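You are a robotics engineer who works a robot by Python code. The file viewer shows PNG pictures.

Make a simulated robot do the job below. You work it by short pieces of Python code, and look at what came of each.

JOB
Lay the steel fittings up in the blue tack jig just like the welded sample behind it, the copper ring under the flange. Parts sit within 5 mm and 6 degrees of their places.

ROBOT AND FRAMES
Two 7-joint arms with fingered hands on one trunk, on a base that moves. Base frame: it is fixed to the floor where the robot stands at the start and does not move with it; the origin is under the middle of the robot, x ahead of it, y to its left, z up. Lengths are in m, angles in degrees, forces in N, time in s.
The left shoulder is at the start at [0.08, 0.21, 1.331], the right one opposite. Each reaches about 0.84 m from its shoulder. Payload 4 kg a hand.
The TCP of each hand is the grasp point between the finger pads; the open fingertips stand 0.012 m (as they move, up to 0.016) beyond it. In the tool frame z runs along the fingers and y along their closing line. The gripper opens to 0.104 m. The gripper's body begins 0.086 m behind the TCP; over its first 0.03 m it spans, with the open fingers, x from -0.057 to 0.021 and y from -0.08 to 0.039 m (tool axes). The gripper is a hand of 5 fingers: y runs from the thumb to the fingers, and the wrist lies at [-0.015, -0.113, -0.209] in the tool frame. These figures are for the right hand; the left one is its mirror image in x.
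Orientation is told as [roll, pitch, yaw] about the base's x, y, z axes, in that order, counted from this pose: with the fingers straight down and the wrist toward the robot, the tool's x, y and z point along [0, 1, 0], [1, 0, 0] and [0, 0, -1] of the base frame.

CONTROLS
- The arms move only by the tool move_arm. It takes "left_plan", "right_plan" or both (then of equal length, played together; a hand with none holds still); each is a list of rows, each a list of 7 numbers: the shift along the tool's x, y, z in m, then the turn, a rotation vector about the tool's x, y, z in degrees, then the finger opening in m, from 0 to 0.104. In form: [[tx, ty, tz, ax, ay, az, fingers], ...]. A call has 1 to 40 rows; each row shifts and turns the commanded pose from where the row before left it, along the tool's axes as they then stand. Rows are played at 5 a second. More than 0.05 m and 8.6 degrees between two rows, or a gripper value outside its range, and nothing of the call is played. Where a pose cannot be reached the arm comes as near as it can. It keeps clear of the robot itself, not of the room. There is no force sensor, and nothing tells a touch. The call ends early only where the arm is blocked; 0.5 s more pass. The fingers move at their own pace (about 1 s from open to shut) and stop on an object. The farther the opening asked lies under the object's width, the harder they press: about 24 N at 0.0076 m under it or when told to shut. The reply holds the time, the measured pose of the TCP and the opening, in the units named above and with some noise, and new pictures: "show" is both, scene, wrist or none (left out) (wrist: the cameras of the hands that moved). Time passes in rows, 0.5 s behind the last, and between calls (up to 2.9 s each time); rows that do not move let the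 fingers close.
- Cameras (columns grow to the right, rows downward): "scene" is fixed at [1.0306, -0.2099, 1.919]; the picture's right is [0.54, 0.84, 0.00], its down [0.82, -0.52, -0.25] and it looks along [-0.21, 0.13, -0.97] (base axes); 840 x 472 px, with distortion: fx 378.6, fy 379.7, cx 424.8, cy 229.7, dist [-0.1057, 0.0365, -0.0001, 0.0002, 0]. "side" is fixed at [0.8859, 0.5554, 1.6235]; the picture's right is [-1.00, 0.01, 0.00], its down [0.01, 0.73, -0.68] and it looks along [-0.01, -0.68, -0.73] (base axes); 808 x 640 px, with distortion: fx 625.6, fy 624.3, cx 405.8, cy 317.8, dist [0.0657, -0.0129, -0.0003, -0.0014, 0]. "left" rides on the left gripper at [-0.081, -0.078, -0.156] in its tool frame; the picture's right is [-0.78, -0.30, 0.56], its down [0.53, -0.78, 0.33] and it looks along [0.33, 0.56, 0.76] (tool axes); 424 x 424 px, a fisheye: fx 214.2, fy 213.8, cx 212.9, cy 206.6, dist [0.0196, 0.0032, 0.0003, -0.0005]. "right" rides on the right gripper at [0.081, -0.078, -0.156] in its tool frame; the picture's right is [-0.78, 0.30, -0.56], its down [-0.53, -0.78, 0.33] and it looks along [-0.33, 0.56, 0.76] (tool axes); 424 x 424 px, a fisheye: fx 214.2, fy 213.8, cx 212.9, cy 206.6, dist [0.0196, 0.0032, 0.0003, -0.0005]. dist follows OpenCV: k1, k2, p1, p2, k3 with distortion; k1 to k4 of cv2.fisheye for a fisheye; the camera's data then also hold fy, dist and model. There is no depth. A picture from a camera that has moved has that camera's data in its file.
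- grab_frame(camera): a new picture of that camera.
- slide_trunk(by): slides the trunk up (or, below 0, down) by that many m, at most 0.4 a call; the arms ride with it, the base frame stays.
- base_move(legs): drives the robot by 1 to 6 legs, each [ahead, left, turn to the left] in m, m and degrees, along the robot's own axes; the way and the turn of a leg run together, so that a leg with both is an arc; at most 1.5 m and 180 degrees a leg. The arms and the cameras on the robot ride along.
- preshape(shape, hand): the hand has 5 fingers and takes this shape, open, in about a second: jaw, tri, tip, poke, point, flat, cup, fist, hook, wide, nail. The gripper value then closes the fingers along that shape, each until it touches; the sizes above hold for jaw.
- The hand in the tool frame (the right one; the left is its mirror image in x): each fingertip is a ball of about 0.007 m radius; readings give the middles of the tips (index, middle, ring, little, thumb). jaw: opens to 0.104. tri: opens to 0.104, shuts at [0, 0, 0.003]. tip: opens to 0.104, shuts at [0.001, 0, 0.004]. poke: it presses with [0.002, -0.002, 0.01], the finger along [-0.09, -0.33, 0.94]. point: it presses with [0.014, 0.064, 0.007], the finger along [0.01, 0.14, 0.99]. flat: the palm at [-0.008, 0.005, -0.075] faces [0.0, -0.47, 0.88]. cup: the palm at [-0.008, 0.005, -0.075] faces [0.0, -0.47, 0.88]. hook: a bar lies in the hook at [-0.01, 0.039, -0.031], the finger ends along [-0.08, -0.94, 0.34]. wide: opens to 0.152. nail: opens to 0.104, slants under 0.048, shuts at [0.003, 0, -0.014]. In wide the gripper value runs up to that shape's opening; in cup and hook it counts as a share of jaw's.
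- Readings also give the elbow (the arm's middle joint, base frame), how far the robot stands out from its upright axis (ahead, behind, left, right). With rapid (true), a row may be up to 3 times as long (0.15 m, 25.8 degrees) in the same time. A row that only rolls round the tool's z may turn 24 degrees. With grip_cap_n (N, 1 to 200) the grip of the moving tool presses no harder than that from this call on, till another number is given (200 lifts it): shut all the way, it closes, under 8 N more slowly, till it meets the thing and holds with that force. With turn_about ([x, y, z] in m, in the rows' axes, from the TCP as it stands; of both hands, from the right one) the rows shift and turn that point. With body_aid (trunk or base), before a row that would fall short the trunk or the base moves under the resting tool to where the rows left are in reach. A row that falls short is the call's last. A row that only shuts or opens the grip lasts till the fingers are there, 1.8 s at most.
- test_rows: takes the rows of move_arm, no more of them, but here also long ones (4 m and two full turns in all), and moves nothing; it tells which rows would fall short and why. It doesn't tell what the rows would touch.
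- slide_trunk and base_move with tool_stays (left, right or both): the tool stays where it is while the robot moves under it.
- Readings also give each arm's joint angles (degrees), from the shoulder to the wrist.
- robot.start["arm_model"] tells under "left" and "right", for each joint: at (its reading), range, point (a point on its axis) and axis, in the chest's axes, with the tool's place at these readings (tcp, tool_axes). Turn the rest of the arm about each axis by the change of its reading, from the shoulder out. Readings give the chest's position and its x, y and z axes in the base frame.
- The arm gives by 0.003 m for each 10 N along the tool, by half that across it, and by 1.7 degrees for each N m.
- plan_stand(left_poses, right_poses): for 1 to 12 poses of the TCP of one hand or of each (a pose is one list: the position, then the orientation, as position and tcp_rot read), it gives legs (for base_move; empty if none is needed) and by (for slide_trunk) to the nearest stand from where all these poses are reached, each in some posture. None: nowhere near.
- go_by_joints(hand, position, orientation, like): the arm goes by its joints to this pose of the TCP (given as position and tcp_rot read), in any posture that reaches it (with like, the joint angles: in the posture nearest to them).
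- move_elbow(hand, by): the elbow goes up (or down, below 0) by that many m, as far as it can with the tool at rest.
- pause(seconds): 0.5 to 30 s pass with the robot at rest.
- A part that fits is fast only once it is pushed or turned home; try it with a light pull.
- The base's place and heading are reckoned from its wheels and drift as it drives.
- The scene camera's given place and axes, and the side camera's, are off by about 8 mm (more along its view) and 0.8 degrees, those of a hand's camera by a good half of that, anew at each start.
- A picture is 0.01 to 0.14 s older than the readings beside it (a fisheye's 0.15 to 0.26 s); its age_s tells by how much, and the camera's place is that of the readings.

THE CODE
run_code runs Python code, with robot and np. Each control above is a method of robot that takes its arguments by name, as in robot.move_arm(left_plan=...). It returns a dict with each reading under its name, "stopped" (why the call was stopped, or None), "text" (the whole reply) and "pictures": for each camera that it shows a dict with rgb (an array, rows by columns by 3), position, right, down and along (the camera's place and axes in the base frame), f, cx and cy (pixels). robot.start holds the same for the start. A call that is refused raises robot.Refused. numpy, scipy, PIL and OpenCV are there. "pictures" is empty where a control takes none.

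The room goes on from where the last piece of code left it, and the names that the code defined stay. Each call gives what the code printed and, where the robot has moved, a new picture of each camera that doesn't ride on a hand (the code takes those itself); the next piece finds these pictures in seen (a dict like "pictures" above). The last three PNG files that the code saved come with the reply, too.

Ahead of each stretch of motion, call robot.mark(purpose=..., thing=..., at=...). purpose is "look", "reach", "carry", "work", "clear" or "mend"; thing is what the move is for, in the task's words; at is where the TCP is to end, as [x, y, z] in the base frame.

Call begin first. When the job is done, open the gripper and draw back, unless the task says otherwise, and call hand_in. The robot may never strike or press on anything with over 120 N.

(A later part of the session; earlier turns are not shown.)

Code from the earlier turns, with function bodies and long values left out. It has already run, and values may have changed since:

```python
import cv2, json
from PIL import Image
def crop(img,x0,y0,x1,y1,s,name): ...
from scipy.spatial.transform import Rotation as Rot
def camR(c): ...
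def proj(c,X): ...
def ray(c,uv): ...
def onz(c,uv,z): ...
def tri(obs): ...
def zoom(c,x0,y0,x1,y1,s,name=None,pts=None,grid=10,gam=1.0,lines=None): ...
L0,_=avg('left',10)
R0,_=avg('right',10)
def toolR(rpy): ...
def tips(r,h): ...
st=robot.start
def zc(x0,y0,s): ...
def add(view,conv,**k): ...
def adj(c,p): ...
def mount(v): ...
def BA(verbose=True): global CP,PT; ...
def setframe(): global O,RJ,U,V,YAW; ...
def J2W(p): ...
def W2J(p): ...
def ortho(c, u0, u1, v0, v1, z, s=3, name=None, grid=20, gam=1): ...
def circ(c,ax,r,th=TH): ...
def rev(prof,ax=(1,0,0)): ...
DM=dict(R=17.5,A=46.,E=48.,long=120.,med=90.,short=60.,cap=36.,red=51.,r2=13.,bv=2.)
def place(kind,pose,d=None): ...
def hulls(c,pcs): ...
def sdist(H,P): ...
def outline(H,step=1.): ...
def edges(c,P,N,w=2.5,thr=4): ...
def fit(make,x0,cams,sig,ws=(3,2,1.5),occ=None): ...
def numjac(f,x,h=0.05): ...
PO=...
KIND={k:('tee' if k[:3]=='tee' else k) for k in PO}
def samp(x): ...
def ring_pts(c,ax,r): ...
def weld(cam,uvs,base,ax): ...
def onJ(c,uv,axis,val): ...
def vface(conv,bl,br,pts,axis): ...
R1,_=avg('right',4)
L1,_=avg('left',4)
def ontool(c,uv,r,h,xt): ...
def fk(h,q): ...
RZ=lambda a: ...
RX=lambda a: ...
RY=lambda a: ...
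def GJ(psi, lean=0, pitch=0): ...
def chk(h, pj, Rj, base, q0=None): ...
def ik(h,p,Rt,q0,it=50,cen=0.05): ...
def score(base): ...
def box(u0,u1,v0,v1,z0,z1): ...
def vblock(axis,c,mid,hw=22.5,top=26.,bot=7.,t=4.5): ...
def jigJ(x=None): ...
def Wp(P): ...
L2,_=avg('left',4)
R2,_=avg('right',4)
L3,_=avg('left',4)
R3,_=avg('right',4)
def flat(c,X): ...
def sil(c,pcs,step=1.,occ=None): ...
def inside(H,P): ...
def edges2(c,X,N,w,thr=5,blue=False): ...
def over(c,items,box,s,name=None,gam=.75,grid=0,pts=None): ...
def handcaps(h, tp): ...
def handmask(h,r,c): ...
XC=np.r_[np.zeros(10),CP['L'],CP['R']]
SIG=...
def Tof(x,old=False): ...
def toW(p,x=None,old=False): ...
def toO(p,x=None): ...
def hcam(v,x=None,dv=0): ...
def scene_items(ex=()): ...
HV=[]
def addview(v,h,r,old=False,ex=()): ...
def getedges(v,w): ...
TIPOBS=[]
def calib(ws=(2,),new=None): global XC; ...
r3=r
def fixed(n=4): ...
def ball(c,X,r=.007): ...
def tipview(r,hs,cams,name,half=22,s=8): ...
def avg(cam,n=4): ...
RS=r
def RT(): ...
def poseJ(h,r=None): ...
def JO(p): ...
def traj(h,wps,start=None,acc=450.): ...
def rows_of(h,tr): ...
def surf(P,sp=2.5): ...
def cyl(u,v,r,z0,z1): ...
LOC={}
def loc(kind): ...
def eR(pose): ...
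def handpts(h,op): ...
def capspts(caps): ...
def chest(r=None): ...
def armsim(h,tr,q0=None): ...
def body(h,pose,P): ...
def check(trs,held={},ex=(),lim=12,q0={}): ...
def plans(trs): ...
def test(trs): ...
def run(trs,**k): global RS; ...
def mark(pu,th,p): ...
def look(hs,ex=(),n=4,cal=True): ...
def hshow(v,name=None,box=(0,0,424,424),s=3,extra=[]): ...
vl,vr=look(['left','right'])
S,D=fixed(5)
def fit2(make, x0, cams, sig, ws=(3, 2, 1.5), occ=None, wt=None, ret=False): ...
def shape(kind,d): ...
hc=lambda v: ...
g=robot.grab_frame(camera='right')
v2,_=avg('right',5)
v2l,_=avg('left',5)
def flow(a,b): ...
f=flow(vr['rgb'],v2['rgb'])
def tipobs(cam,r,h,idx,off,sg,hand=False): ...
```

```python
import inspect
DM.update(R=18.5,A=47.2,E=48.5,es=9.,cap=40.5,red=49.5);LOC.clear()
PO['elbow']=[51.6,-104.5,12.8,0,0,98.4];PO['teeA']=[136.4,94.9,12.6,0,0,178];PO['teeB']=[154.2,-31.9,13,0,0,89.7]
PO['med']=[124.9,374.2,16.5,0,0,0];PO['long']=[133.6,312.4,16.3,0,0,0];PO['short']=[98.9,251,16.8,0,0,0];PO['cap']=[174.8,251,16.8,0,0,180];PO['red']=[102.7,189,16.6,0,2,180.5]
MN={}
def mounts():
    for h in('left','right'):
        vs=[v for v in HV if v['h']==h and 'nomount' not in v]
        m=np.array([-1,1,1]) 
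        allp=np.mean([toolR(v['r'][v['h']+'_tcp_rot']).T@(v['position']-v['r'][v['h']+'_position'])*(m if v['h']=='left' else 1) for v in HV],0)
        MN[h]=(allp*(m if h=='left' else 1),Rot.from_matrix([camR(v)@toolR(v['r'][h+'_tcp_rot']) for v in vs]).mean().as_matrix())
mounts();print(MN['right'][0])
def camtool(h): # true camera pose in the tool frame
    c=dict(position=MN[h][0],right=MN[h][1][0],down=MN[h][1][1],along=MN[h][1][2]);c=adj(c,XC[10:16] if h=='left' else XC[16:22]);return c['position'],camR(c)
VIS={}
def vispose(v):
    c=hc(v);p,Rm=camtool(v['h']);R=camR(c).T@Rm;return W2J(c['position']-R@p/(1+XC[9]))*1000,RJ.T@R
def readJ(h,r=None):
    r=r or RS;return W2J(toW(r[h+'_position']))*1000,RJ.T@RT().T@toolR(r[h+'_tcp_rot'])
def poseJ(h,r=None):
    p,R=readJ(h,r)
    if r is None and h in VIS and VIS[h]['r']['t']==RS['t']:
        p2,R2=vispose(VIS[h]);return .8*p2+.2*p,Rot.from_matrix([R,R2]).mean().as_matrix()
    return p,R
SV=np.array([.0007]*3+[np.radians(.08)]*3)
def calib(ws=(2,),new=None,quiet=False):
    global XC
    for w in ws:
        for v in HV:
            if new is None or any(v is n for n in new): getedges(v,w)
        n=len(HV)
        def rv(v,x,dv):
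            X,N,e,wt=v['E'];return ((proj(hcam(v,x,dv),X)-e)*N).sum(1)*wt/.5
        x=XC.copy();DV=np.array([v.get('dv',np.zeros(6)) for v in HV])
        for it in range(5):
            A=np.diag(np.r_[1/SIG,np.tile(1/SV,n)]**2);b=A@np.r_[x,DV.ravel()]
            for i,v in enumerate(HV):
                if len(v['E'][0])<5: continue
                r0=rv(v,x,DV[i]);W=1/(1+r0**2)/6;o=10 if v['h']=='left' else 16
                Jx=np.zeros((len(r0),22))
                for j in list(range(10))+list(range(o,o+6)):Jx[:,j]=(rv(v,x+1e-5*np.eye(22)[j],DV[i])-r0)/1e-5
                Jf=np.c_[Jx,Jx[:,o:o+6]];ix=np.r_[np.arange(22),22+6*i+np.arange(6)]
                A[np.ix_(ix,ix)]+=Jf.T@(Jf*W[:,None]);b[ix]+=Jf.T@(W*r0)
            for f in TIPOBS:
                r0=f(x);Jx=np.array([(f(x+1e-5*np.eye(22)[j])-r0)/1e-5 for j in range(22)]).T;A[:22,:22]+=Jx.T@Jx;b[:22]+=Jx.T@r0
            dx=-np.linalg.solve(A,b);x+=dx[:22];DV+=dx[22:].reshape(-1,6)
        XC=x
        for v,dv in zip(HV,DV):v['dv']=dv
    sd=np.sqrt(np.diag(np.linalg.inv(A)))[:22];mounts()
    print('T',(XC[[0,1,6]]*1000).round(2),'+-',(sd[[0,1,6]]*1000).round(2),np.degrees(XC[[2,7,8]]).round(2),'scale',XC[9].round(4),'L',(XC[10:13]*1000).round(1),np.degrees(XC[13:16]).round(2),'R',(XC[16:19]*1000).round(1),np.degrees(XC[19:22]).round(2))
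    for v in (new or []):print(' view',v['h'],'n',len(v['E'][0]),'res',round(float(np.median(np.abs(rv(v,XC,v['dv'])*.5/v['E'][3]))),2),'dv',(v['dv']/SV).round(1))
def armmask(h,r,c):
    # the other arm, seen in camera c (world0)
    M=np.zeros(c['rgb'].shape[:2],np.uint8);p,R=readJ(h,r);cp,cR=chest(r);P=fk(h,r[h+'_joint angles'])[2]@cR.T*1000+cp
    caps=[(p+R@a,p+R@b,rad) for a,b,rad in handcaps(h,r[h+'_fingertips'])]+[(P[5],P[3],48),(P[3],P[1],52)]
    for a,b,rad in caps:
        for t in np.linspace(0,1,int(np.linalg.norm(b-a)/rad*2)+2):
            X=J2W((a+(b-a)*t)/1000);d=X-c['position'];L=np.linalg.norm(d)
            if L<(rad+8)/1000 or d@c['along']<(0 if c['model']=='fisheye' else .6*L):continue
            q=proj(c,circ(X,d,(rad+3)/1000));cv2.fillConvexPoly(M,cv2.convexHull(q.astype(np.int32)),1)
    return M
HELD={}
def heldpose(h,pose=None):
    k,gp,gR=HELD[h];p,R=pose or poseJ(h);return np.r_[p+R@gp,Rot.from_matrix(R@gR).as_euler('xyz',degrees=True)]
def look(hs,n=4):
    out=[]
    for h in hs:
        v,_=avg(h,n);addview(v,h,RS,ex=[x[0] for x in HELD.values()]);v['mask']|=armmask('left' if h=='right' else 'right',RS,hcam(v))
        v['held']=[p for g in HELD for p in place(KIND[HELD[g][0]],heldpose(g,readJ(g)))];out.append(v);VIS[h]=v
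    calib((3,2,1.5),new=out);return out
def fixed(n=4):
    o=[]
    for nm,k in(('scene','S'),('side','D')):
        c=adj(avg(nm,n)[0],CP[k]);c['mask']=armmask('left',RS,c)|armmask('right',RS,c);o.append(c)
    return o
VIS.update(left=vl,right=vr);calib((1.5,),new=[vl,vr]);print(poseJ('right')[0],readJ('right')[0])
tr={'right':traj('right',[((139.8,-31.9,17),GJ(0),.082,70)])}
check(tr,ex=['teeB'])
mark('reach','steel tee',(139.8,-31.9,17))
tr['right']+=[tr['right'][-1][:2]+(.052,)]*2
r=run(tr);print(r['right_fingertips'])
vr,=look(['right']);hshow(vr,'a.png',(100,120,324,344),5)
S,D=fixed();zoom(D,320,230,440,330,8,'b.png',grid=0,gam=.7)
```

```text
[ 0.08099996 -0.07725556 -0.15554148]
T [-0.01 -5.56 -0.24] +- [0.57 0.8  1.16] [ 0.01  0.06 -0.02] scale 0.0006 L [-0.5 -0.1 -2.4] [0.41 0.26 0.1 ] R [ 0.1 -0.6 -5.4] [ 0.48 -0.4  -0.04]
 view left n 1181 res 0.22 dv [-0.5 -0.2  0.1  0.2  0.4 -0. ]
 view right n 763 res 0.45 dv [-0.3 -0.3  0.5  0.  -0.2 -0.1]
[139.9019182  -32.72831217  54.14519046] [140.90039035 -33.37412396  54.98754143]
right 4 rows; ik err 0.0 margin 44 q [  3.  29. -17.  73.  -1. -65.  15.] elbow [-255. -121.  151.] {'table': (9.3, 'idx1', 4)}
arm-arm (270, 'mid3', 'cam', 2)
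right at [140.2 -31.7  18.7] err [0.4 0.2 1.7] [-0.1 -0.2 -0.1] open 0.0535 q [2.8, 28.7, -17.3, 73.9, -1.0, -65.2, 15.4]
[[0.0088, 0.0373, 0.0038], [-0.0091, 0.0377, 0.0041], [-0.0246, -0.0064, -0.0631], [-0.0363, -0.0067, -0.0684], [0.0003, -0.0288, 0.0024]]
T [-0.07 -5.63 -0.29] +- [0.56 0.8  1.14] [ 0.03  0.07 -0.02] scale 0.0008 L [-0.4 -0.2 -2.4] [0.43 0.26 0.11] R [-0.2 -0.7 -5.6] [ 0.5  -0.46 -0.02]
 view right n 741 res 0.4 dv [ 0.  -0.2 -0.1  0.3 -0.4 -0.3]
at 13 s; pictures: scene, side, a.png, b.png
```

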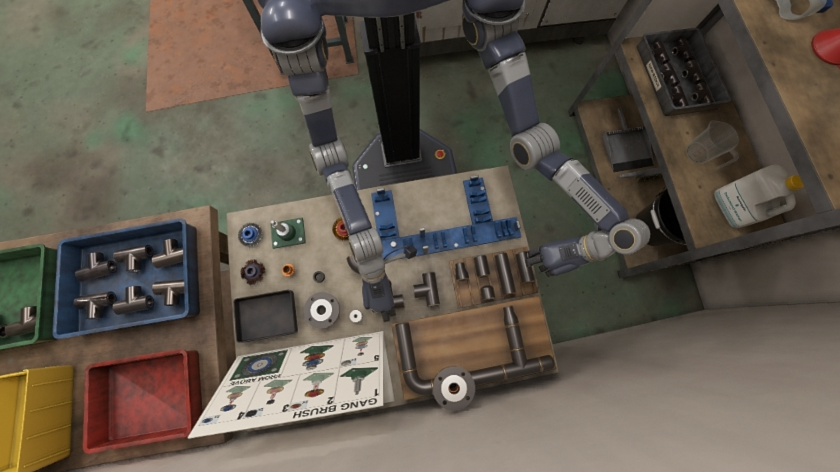

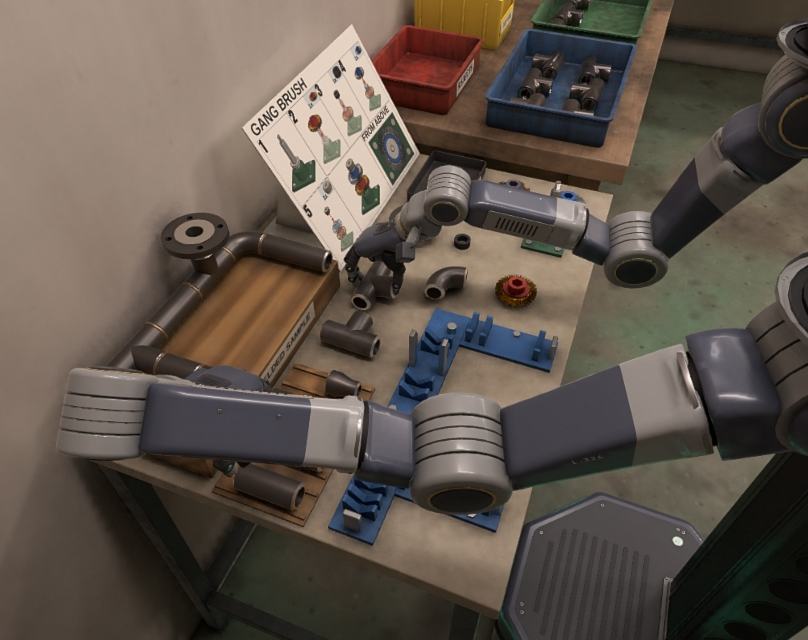

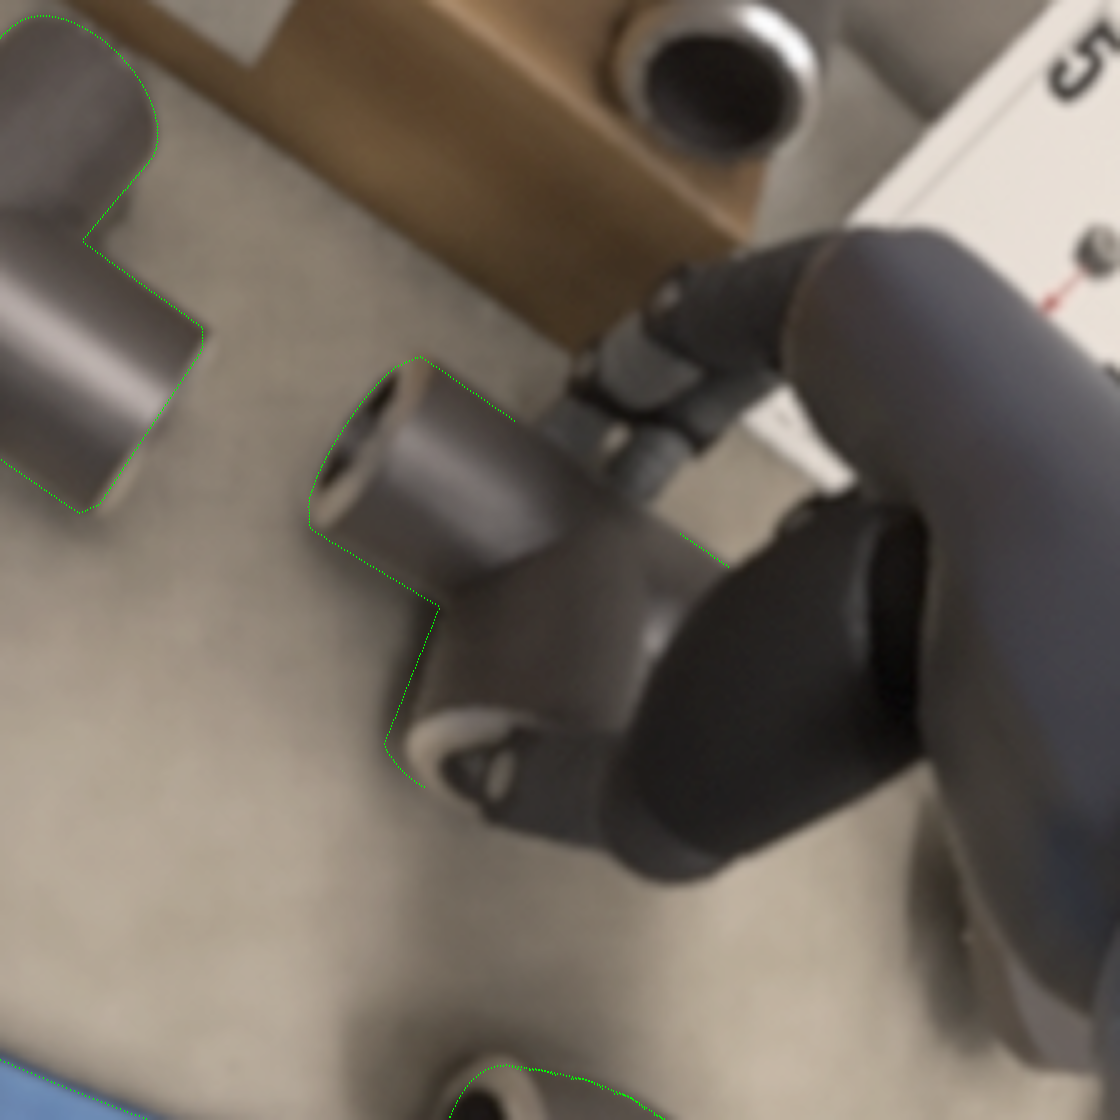

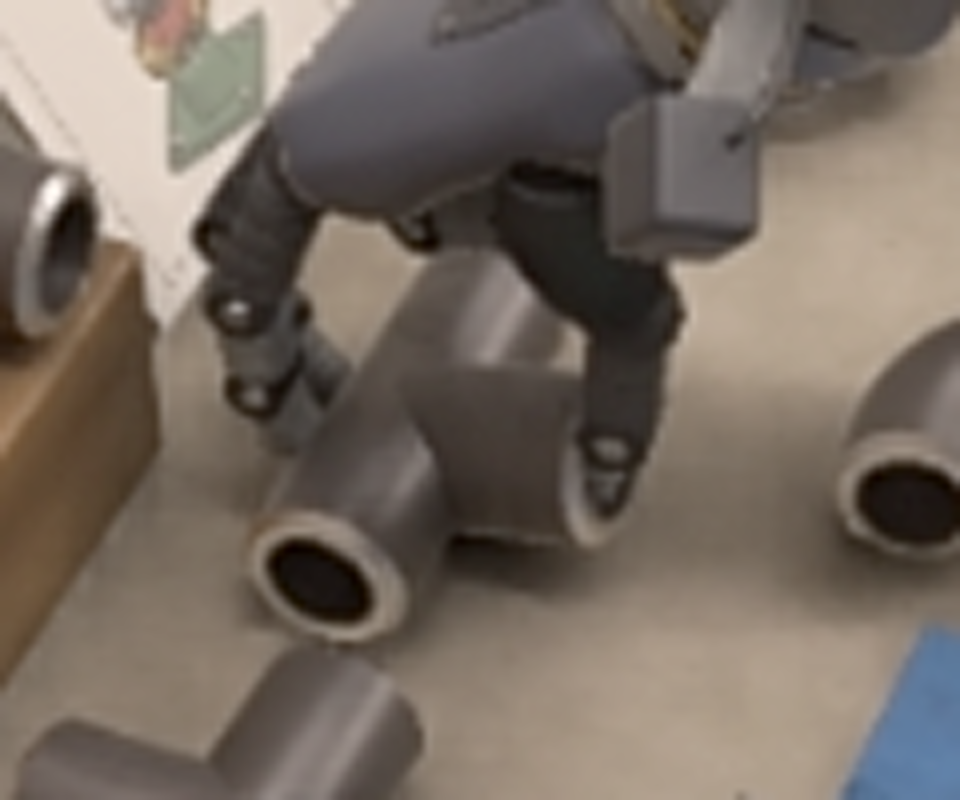

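```python
def fitpart(k,pose,cams,sig=(4,4,4,6,6,6),ws=(4,3,2,1.5),wt=None,verbose=True):
    pose=np.array(pose,float);R0=eR(pose);kind=KIND[k];pcs=shape(kind,DM)
    def full(x): return np.r_[x[:3],Rot.from_matrix(Rot.from_rotvec(np.radians(x[3:])).as_matrix()@R0).as_euler('xyz',degrees=True)]
    def mk(x):
        R=Rot.from_rotvec(np.radians(x[3:])).as_matrix()@R0;return [J2W((p@R.T+x[:3])/1000) for p in pcs]
    oc=[p for j,it in scene_items([k]+[x[0] for x in HELD.values()]).items() for p in it]
    x,sd=fit2(mk,np.r_[pose[:3],0,0,0],cams,sig,ws,occ=oc,wt=wt,ret=True)
    if verbose:print(k,full(x).round(1),'rot',x[3:].round(1),'sd',sd.round(1))
    return full(x)
def pshow(ks,cams,name,poses=None,px=520,pad=1.25):
    ims=[]
    for c in cams:
        its=[place(KIND[k],np.array((poses or {}).get(k,PO[k]),float)) for k in ks];p=proj(c,np.vstack([q for it in its for q in it]));H,W=c['rgb'].shape[:2]
        m=(p.min(0)+p.max(0))/2;hf=int(min(max((p.max(0)-p.min(0)).max()/2*pad+3,12),min(H,W)/2));m=np.clip(m,hf,np.array([W,H])-hf).astype(int)
        s=max(1,int(np.ceil(px/2/hf)));ims.append(cv2.resize(over(c,its,(m[0]-hf,m[1]-hf,m[0]+hf,m[1]+hf),s),(px,px),interpolation=cv2.INTER_AREA))
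    while len(ims)>3 and len(ims)%2: ims.append(ims[0]*0)
    im=np.hstack(ims) if len(ims)<=3 else np.vstack([np.hstack(ims[:len(ims)//2]),np.hstack(ims[len(ims)//2:])])
    Image.fromarray(im).save(name)
vl,=look(['left'])
cams=[hc(vr),hc(vl),S,D]
p=fitpart('teeB',[154.2,-31.9,13,6,0,89.7],cams);pshow(['teeB'],cams,'a.png',{'teeB':p},px=600)
```

```text
T [ 0.   -5.56 -0.45] +- [0.52 0.74 1.09] [ 0.02  0.06 -0.01] scale 0.0013 L [-0.6 -0.3 -2.4] [0.43 0.26 0.1 ] R [-0.2 -0.8 -5.6] [ 0.51 -0.47 -0.03]
 view left n 1125 res 0.22 dv [-0.3 -0.6  0.  -0.2  0.2  0.2]
teeB [153.6 -32.2  14.7   8.   -1.5  89.9] rot [1.5 2.  0.3] sd [0.4 0.2 0.6 0.9 1.3 0.6]
at 13 s; pictures: a.png
```

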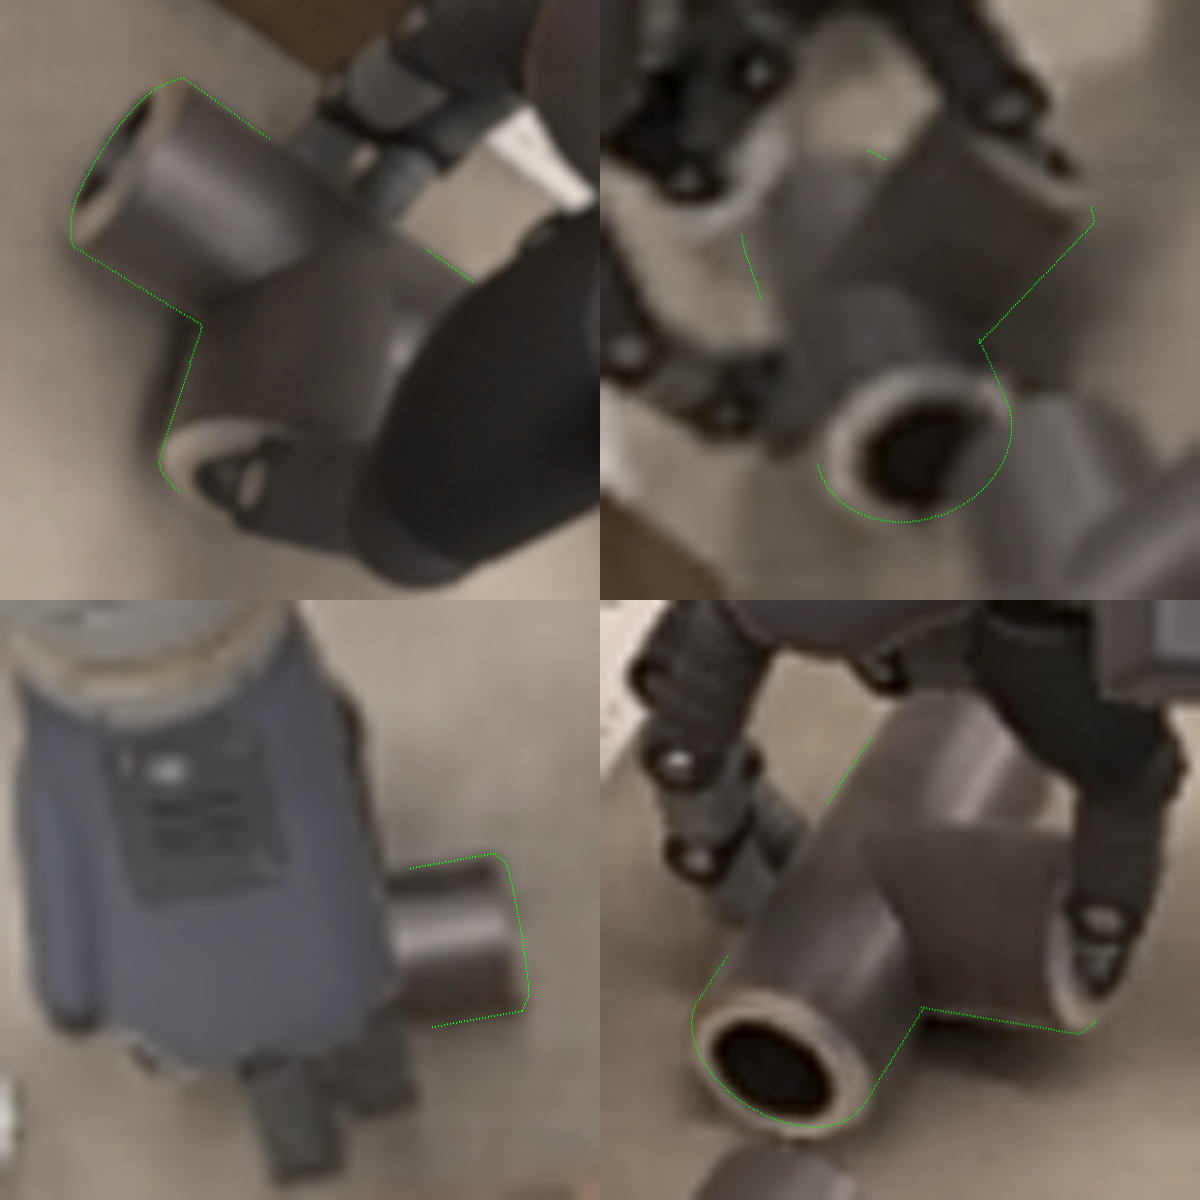

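```python
p0,R0_=poseJ('right');print(p0)
mark('carry','steel tee',(-14,285,37))
tr={'right':[(p0,R0_,.052),(p0,R0_,.042)]+traj('right',[(p0+[-3,0,30],R0_,.042,80)],start=(p0,R0_,.042))[1:]}
r=run(tr);print(r['right_fingertips'])
def sethold(h,k,pose,hp=None):
    p,R=hp or poseJ(h);HELD[h]=(k,R.T@(np.array(pose[:3])-p),R.T@eR(pose))
sethold('right','teeB',p,(p0,R0_))
vr,vl=look(['right','left']);S,D=fixed();cams=[hc(vr),hc(vl),S,D]
p=fitpart('teeB',heldpose('right'),cams);pshow(['teeB'],cams,'a.png',{'teeB':p},px=600);print(poseJ('right')[0])
```

```text
[140.25935466 -31.61391249  19.13277246]
right at [136.3 -31.4  47.8] err [-1.   0.2 -1.3] [0.  0.3 0. ] open 0.0225 q [2.8, 29.8, -17.0, 78.1, -0.5, -70.7, 14.8]
[[0.0078, 0.0168, 0.0031], [-0.0088, 0.0141, 0.0019], [-0.0251, -0.0055, -0.0654], [-0.0368, -0.005, -0.0708], [0.0014, -0.0111, 0.0011]]
T [-0.04 -5.57 -0.68] +- [0.5  0.71 1.07] [ 0.04  0.06 -0.  ] scale 0.0017 L [-0.6 -0.4 -2.5] [0.44 0.26 0.11] R [-0.1 -0.9 -5.6] [ 0.53 -0.48 -0.01]
 view right n 678 res 0.37 dv [ 0.9 -0.1 -0.2  0.2 -0.5  0. ]
 view left n 1119 res 0.23 dv [-0.3 -0.4  0.  -0.1  0.1  0.1]
teeB [147.3 -33.9  45.5  13.4   2.5  89.3] rot [-4.   5.1 -0.7] sd [0.4 0.4 1.2 1.4 2.1 0.9]
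[135.6835916  -31.73243073  48.06940363]
at 15 s; pictures: scene, side, a.png
```

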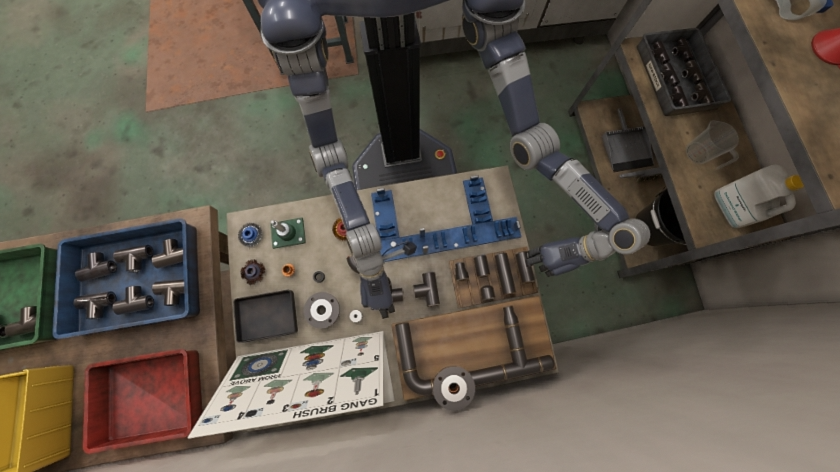

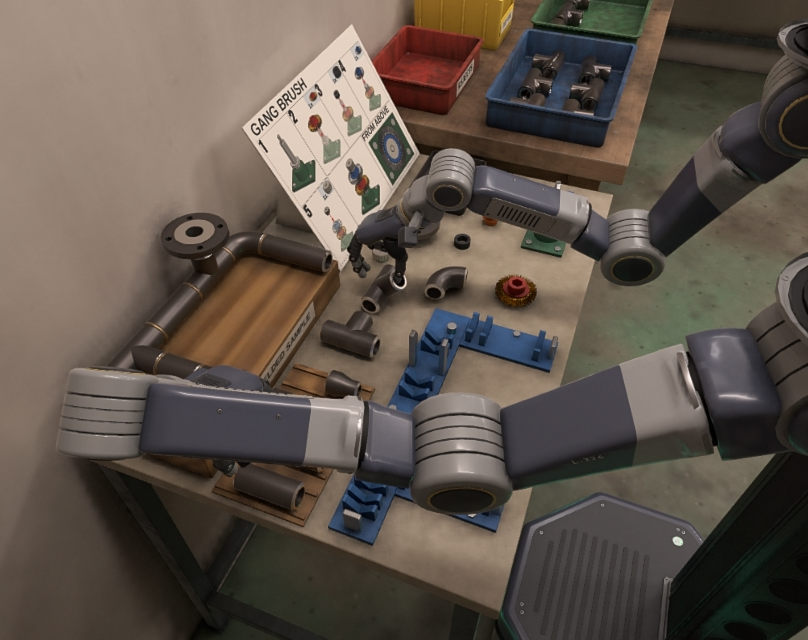

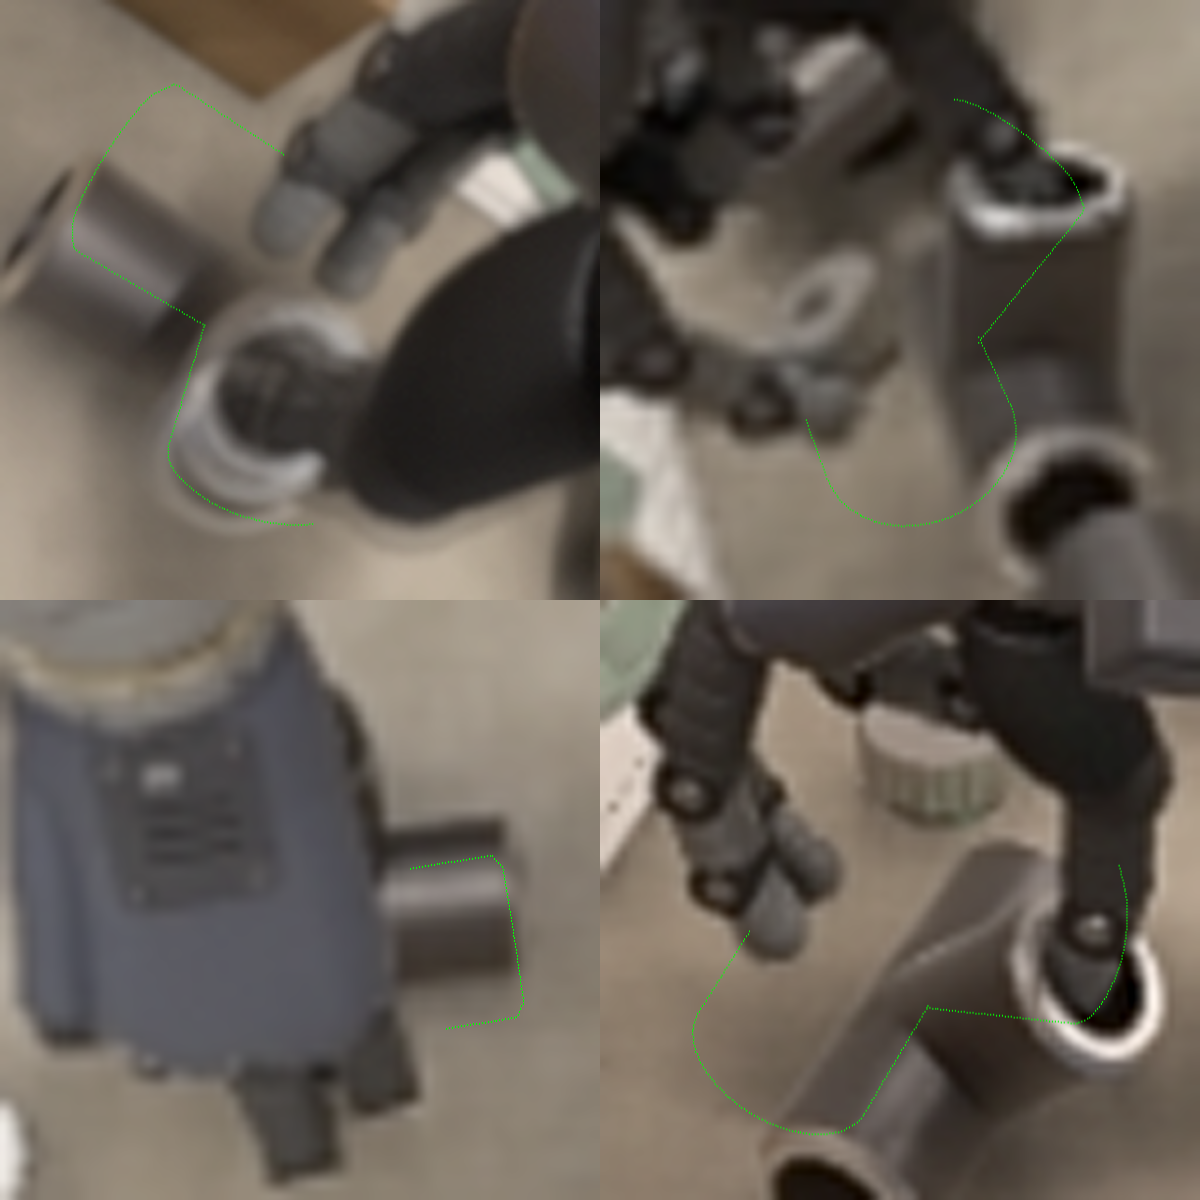

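```python
HELD.clear();PO['teeB']=[141,-32,13,45,0,89.7]
HV[:]=[v for v in HV if v is not vr]
vr,vl=look(['right','left']);S,D=fixed();cams=[hc(vr),hc(vl),S,D]
p=fitpart('teeB',PO['teeB'],cams,sig=(6,4,2,3,15,6),ws=(6,5,4,3,2,1.5));pshow(['teeB'],cams,'a.png',{'teeB':p},px=600);print(poseJ('right')[0],RS['t'])
zoom(D,330,225,430,325,10,'b.png',grid=0,gam=.7)
```

```text
T [-0.03 -5.56 -0.69] +- [0.49 0.69 1.05] [ 0.04  0.06 -0.  ] scale 0.0017 L [-0.6 -0.4 -2.5] [0.44 0.26 0.1 ] R [-0.2 -0.9 -5.5] [ 0.53 -0.48 -0.  ]
 view right n 740 res 0.36 dv [ 0.7 -0.2  0.1  0.1 -0.5  0.1]
 view left n 1128 res 0.21 dv [-0.3 -0.3 -0.1 -0.1  0.1  0.1]
teeB [134.5 -31.9  12.5  54.1  -5.5  87.4] rot [ 5.7  9.  -1.9] sd [0.4 0.3 0.7 0.8 0.7 0.7]
[135.79173636 -31.6418859   47.89810275] 14.5
at 15 s; pictures: a.png, b.png
```

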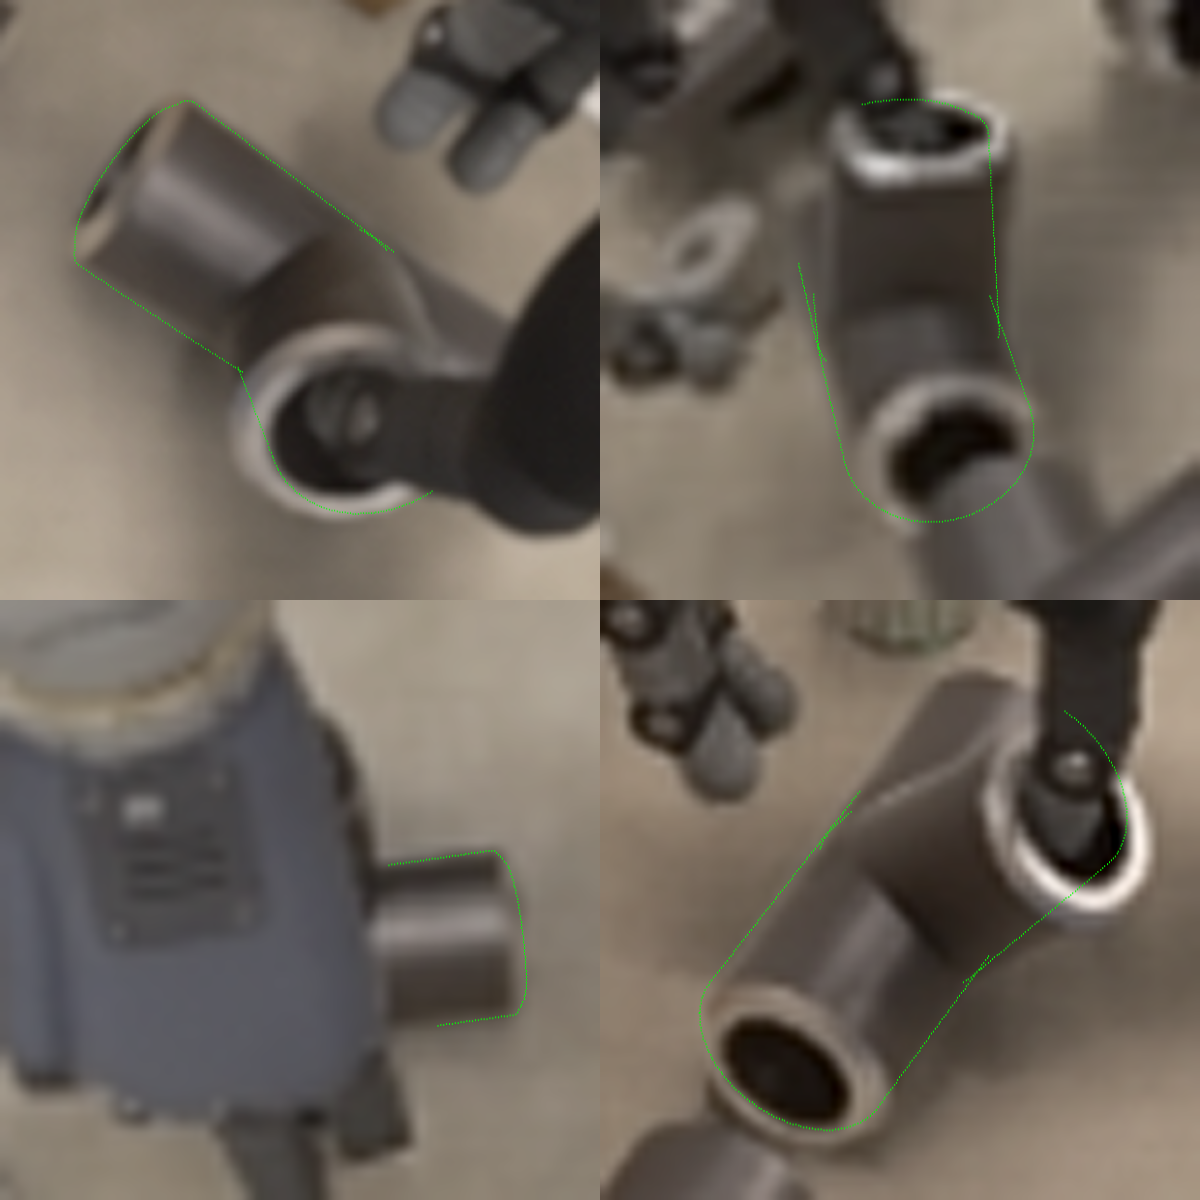

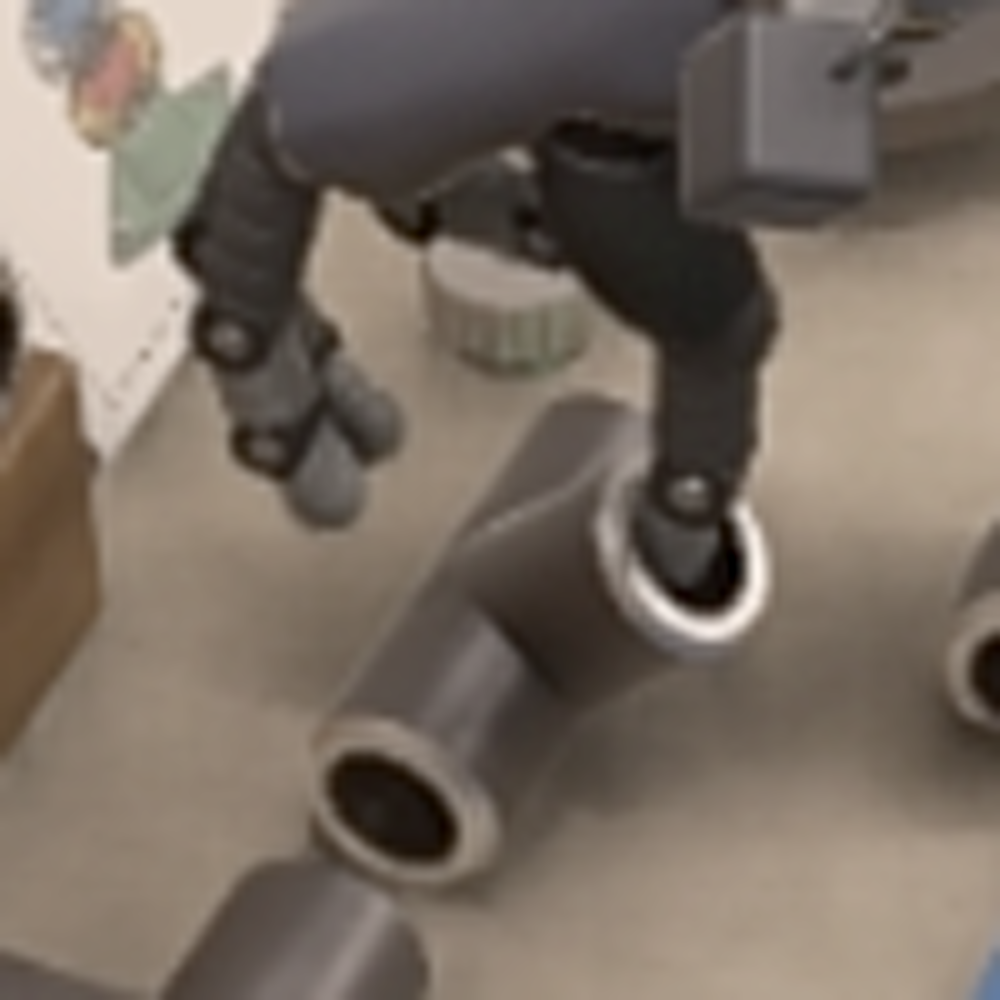

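```python
p0,R0_=poseJ('right')
wp=[]
for tu,tz,op in[(97,41.3,50),(87,36,60),(78,29.5,72),(69,23,84),(58,21.5,90)]:
    wp.append(((tu+op/2+7,-31.8,tz+2.6),GJ(0),op/1000,40,5))
tr=traj('right',wp,start=(p0,R0_,.042))
check({'right':tr},ex=['teeB'])
mark('mend','steel tee',wp[-1][0])
r=run({'right':tr});print(r['right_fingertips'])
PO['teeB']=[119,-32,13,0,0,88.5]
def lookx(hs,ex):
    sv={k:PO.pop(k) for k in ex}
    try: return look(hs)
    finally: PO.update(sv)
vr,vl=lookx(['right','left'],['teeB']);S,D=fixed();cams=[hc(vr),hc(vl),S,D]
p=fitpart('teeB',PO['teeB'],cams,sig=(8,4,1,2,5,6),ws=(7,5,4,3,2,1.5));pshow(['teeB'],cams,'a.png',{'teeB':p},px=600)
```

```text
right 5 rows; ik err 0.0 margin 44 q [  3.  24. -17.  81.  -2. -68.  15.] elbow [-280. -120.  141.] {}
arm-arm (271, 'mid3', 'cam', 0)
right at [113.6 -33.   25.1] err [ 3.6 -1.2  1. ] [-0.1 -0.3  0.3] open 0.0924 q [3.5, 23.6, -17.4, 81.4, -2.0, -67.5, 14.4]
[[0.0091, 0.052, 0.004], [-0.0089, 0.0518, 0.0041], [-0.0248, -0.0077, -0.0559], [-0.0364, -0.0081, -0.0625], [0.0001, -0.0582, 0.0023]]
T [-0.04 -5.58 -0.76] +- [0.48 0.68 1.04] [ 0.04  0.05 -0.  ] scale 0.0018 L [-0.6 -0.5 -2.5] [0.45 0.26 0.1 ] R [-0.2 -1.  -5.5] [ 0.54 -0.48  0.  ]
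 view right n 697 res 0.34 dv [-0.  -0.1  0.1  0.2 -0.  -0.2]
 view left n 1072 res 0.2 dv [-0.1 -0.4 -0.2 -0.2  0.  -0. ]
teeB [118.2 -30.6  13.6  -3.4  -1.8  87.7] rot [ 1.7 -3.4 -0.8] sd [0.2 0.2 0.4 0.6 1.  0.4]
at 16 s; pictures: scene, side, a.png
```

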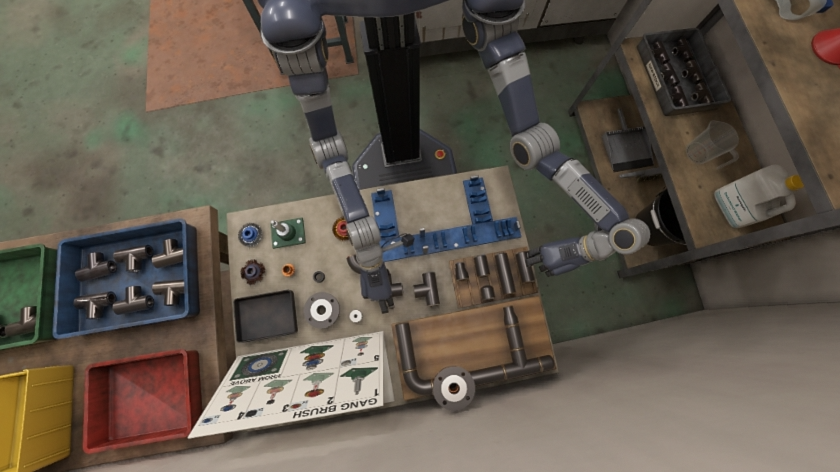

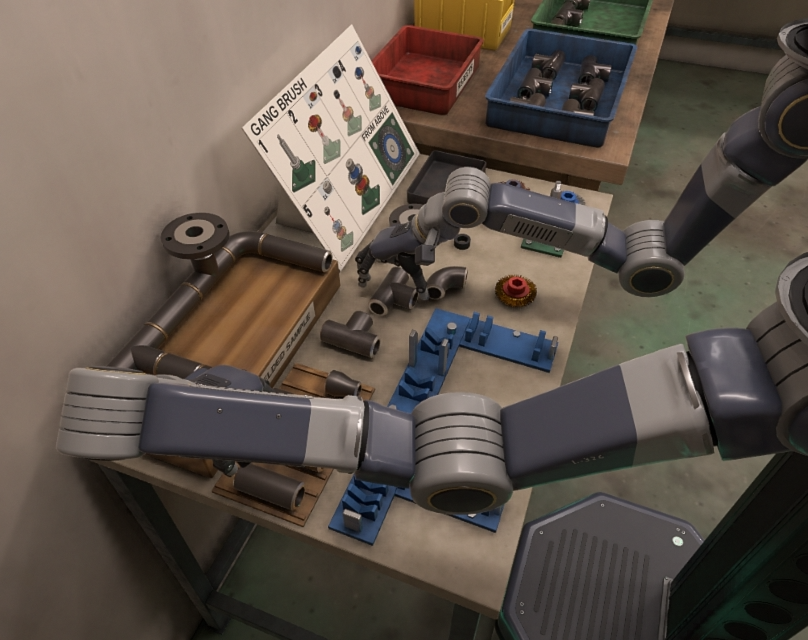

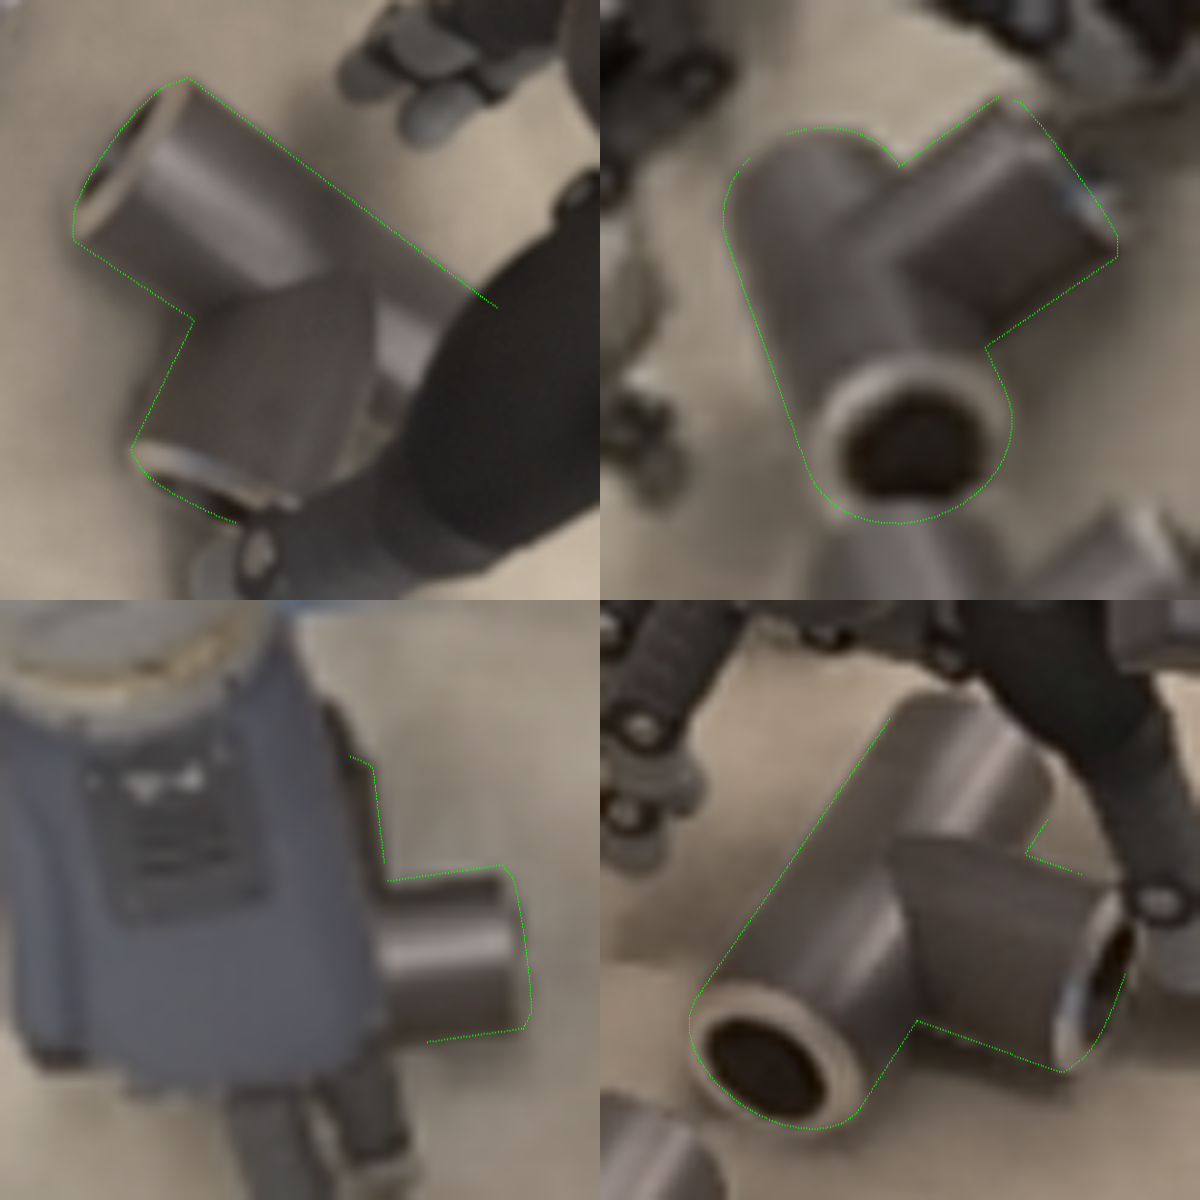

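```python
print(poseJ('right')[0],readJ('right')[0])
PO['teeB']=list(fitpart('teeB',[118.2,-30.8,13.1,0,0,87.7],cams,sig=(3,3,.3,.2,.2,3),ws=(2,1.5)))
def P_(k,loc_): return np.array(PO[k][:3])+eR(PO[k])@np.array(loc_,float)
g=P_('teeB',(0,34.7,0));g[2]=16.8;psi=PO['teeB'][5];print(g,psi)
p0,_=poseJ('right')
tr=traj('right',[(p0+[0,0,38],GJ(5),.085,110,22),(g+[0,0,48],GJ(psi),.054,200,25),(g+[0,0,14],GJ(psi),.054,80)],start=poseJ('right')+(.09,))
check({'right':tr});test({'right':tr})
mark('mend','steel tee',g)
r=run({'right':tr})
vr,=look(['right']);print(poseJ('right')[0]-g);hshow(vr,'a.png',(100,120,324,344),5)
```

```text
[112.23015377 -31.8411746   24.42495661] [113.54927434 -32.93484493  25.18916283]
teeB [118.5 -30.6  13.1  -0.   -0.1  86.7] rot [ 0.1 -0.  -1. ] sd [0.2 0.2 0.2 0.2 0.2 0.2]
[ 83.90239818 -28.56132194  16.8       ] 86.69957800280257
right 16 rows; ik err 0.0 margin 28 q [ 28.  50. -53.  56.  73. -81. -76.] elbow [-196. -225.  219.] {'teeB': (0.3, 'th1', 0), 'elbow': (11.8, 'th1', 16)}
arm-arm (278, 'mid3', 'cam', 0)
every row is in reach
right fingertips at the last pose, as now bent (base frame): [[0.879, -0.174, 0.855], [0.895, -0.182, 0.855], [0.884, -0.242, 0.914], [0.894, -0.247, 0.921], [0.839, -0.277, 0.857]]
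right at [ 81.2 -27.4  30.7] err [-2.7  1.2 -0.1] [-0.3  0.2 -0.3] open 0.0537 q [15.4, 41.8, -22.6, 57.3, 51.5, -91.2, -80.3]
T [-0.42 -4.99 -0.65] +- [0.39 0.44 0.88] [-0.03  0.02 -0.09] scale 0.0024 L [-0.3 -0.3 -3.2] [0.43 0.3  0.02] R [-0.2 -0.3 -6.6] [ 0.49 -0.51 -0.12]
 view right n 1032 res 0.28 dv [ 1.7  0.4 -1.7 -0.5 -0.4 -0.8]
[-1.07623778  0.90628326 14.90706158]
at 20 s; pictures: scene, side, a.png
```

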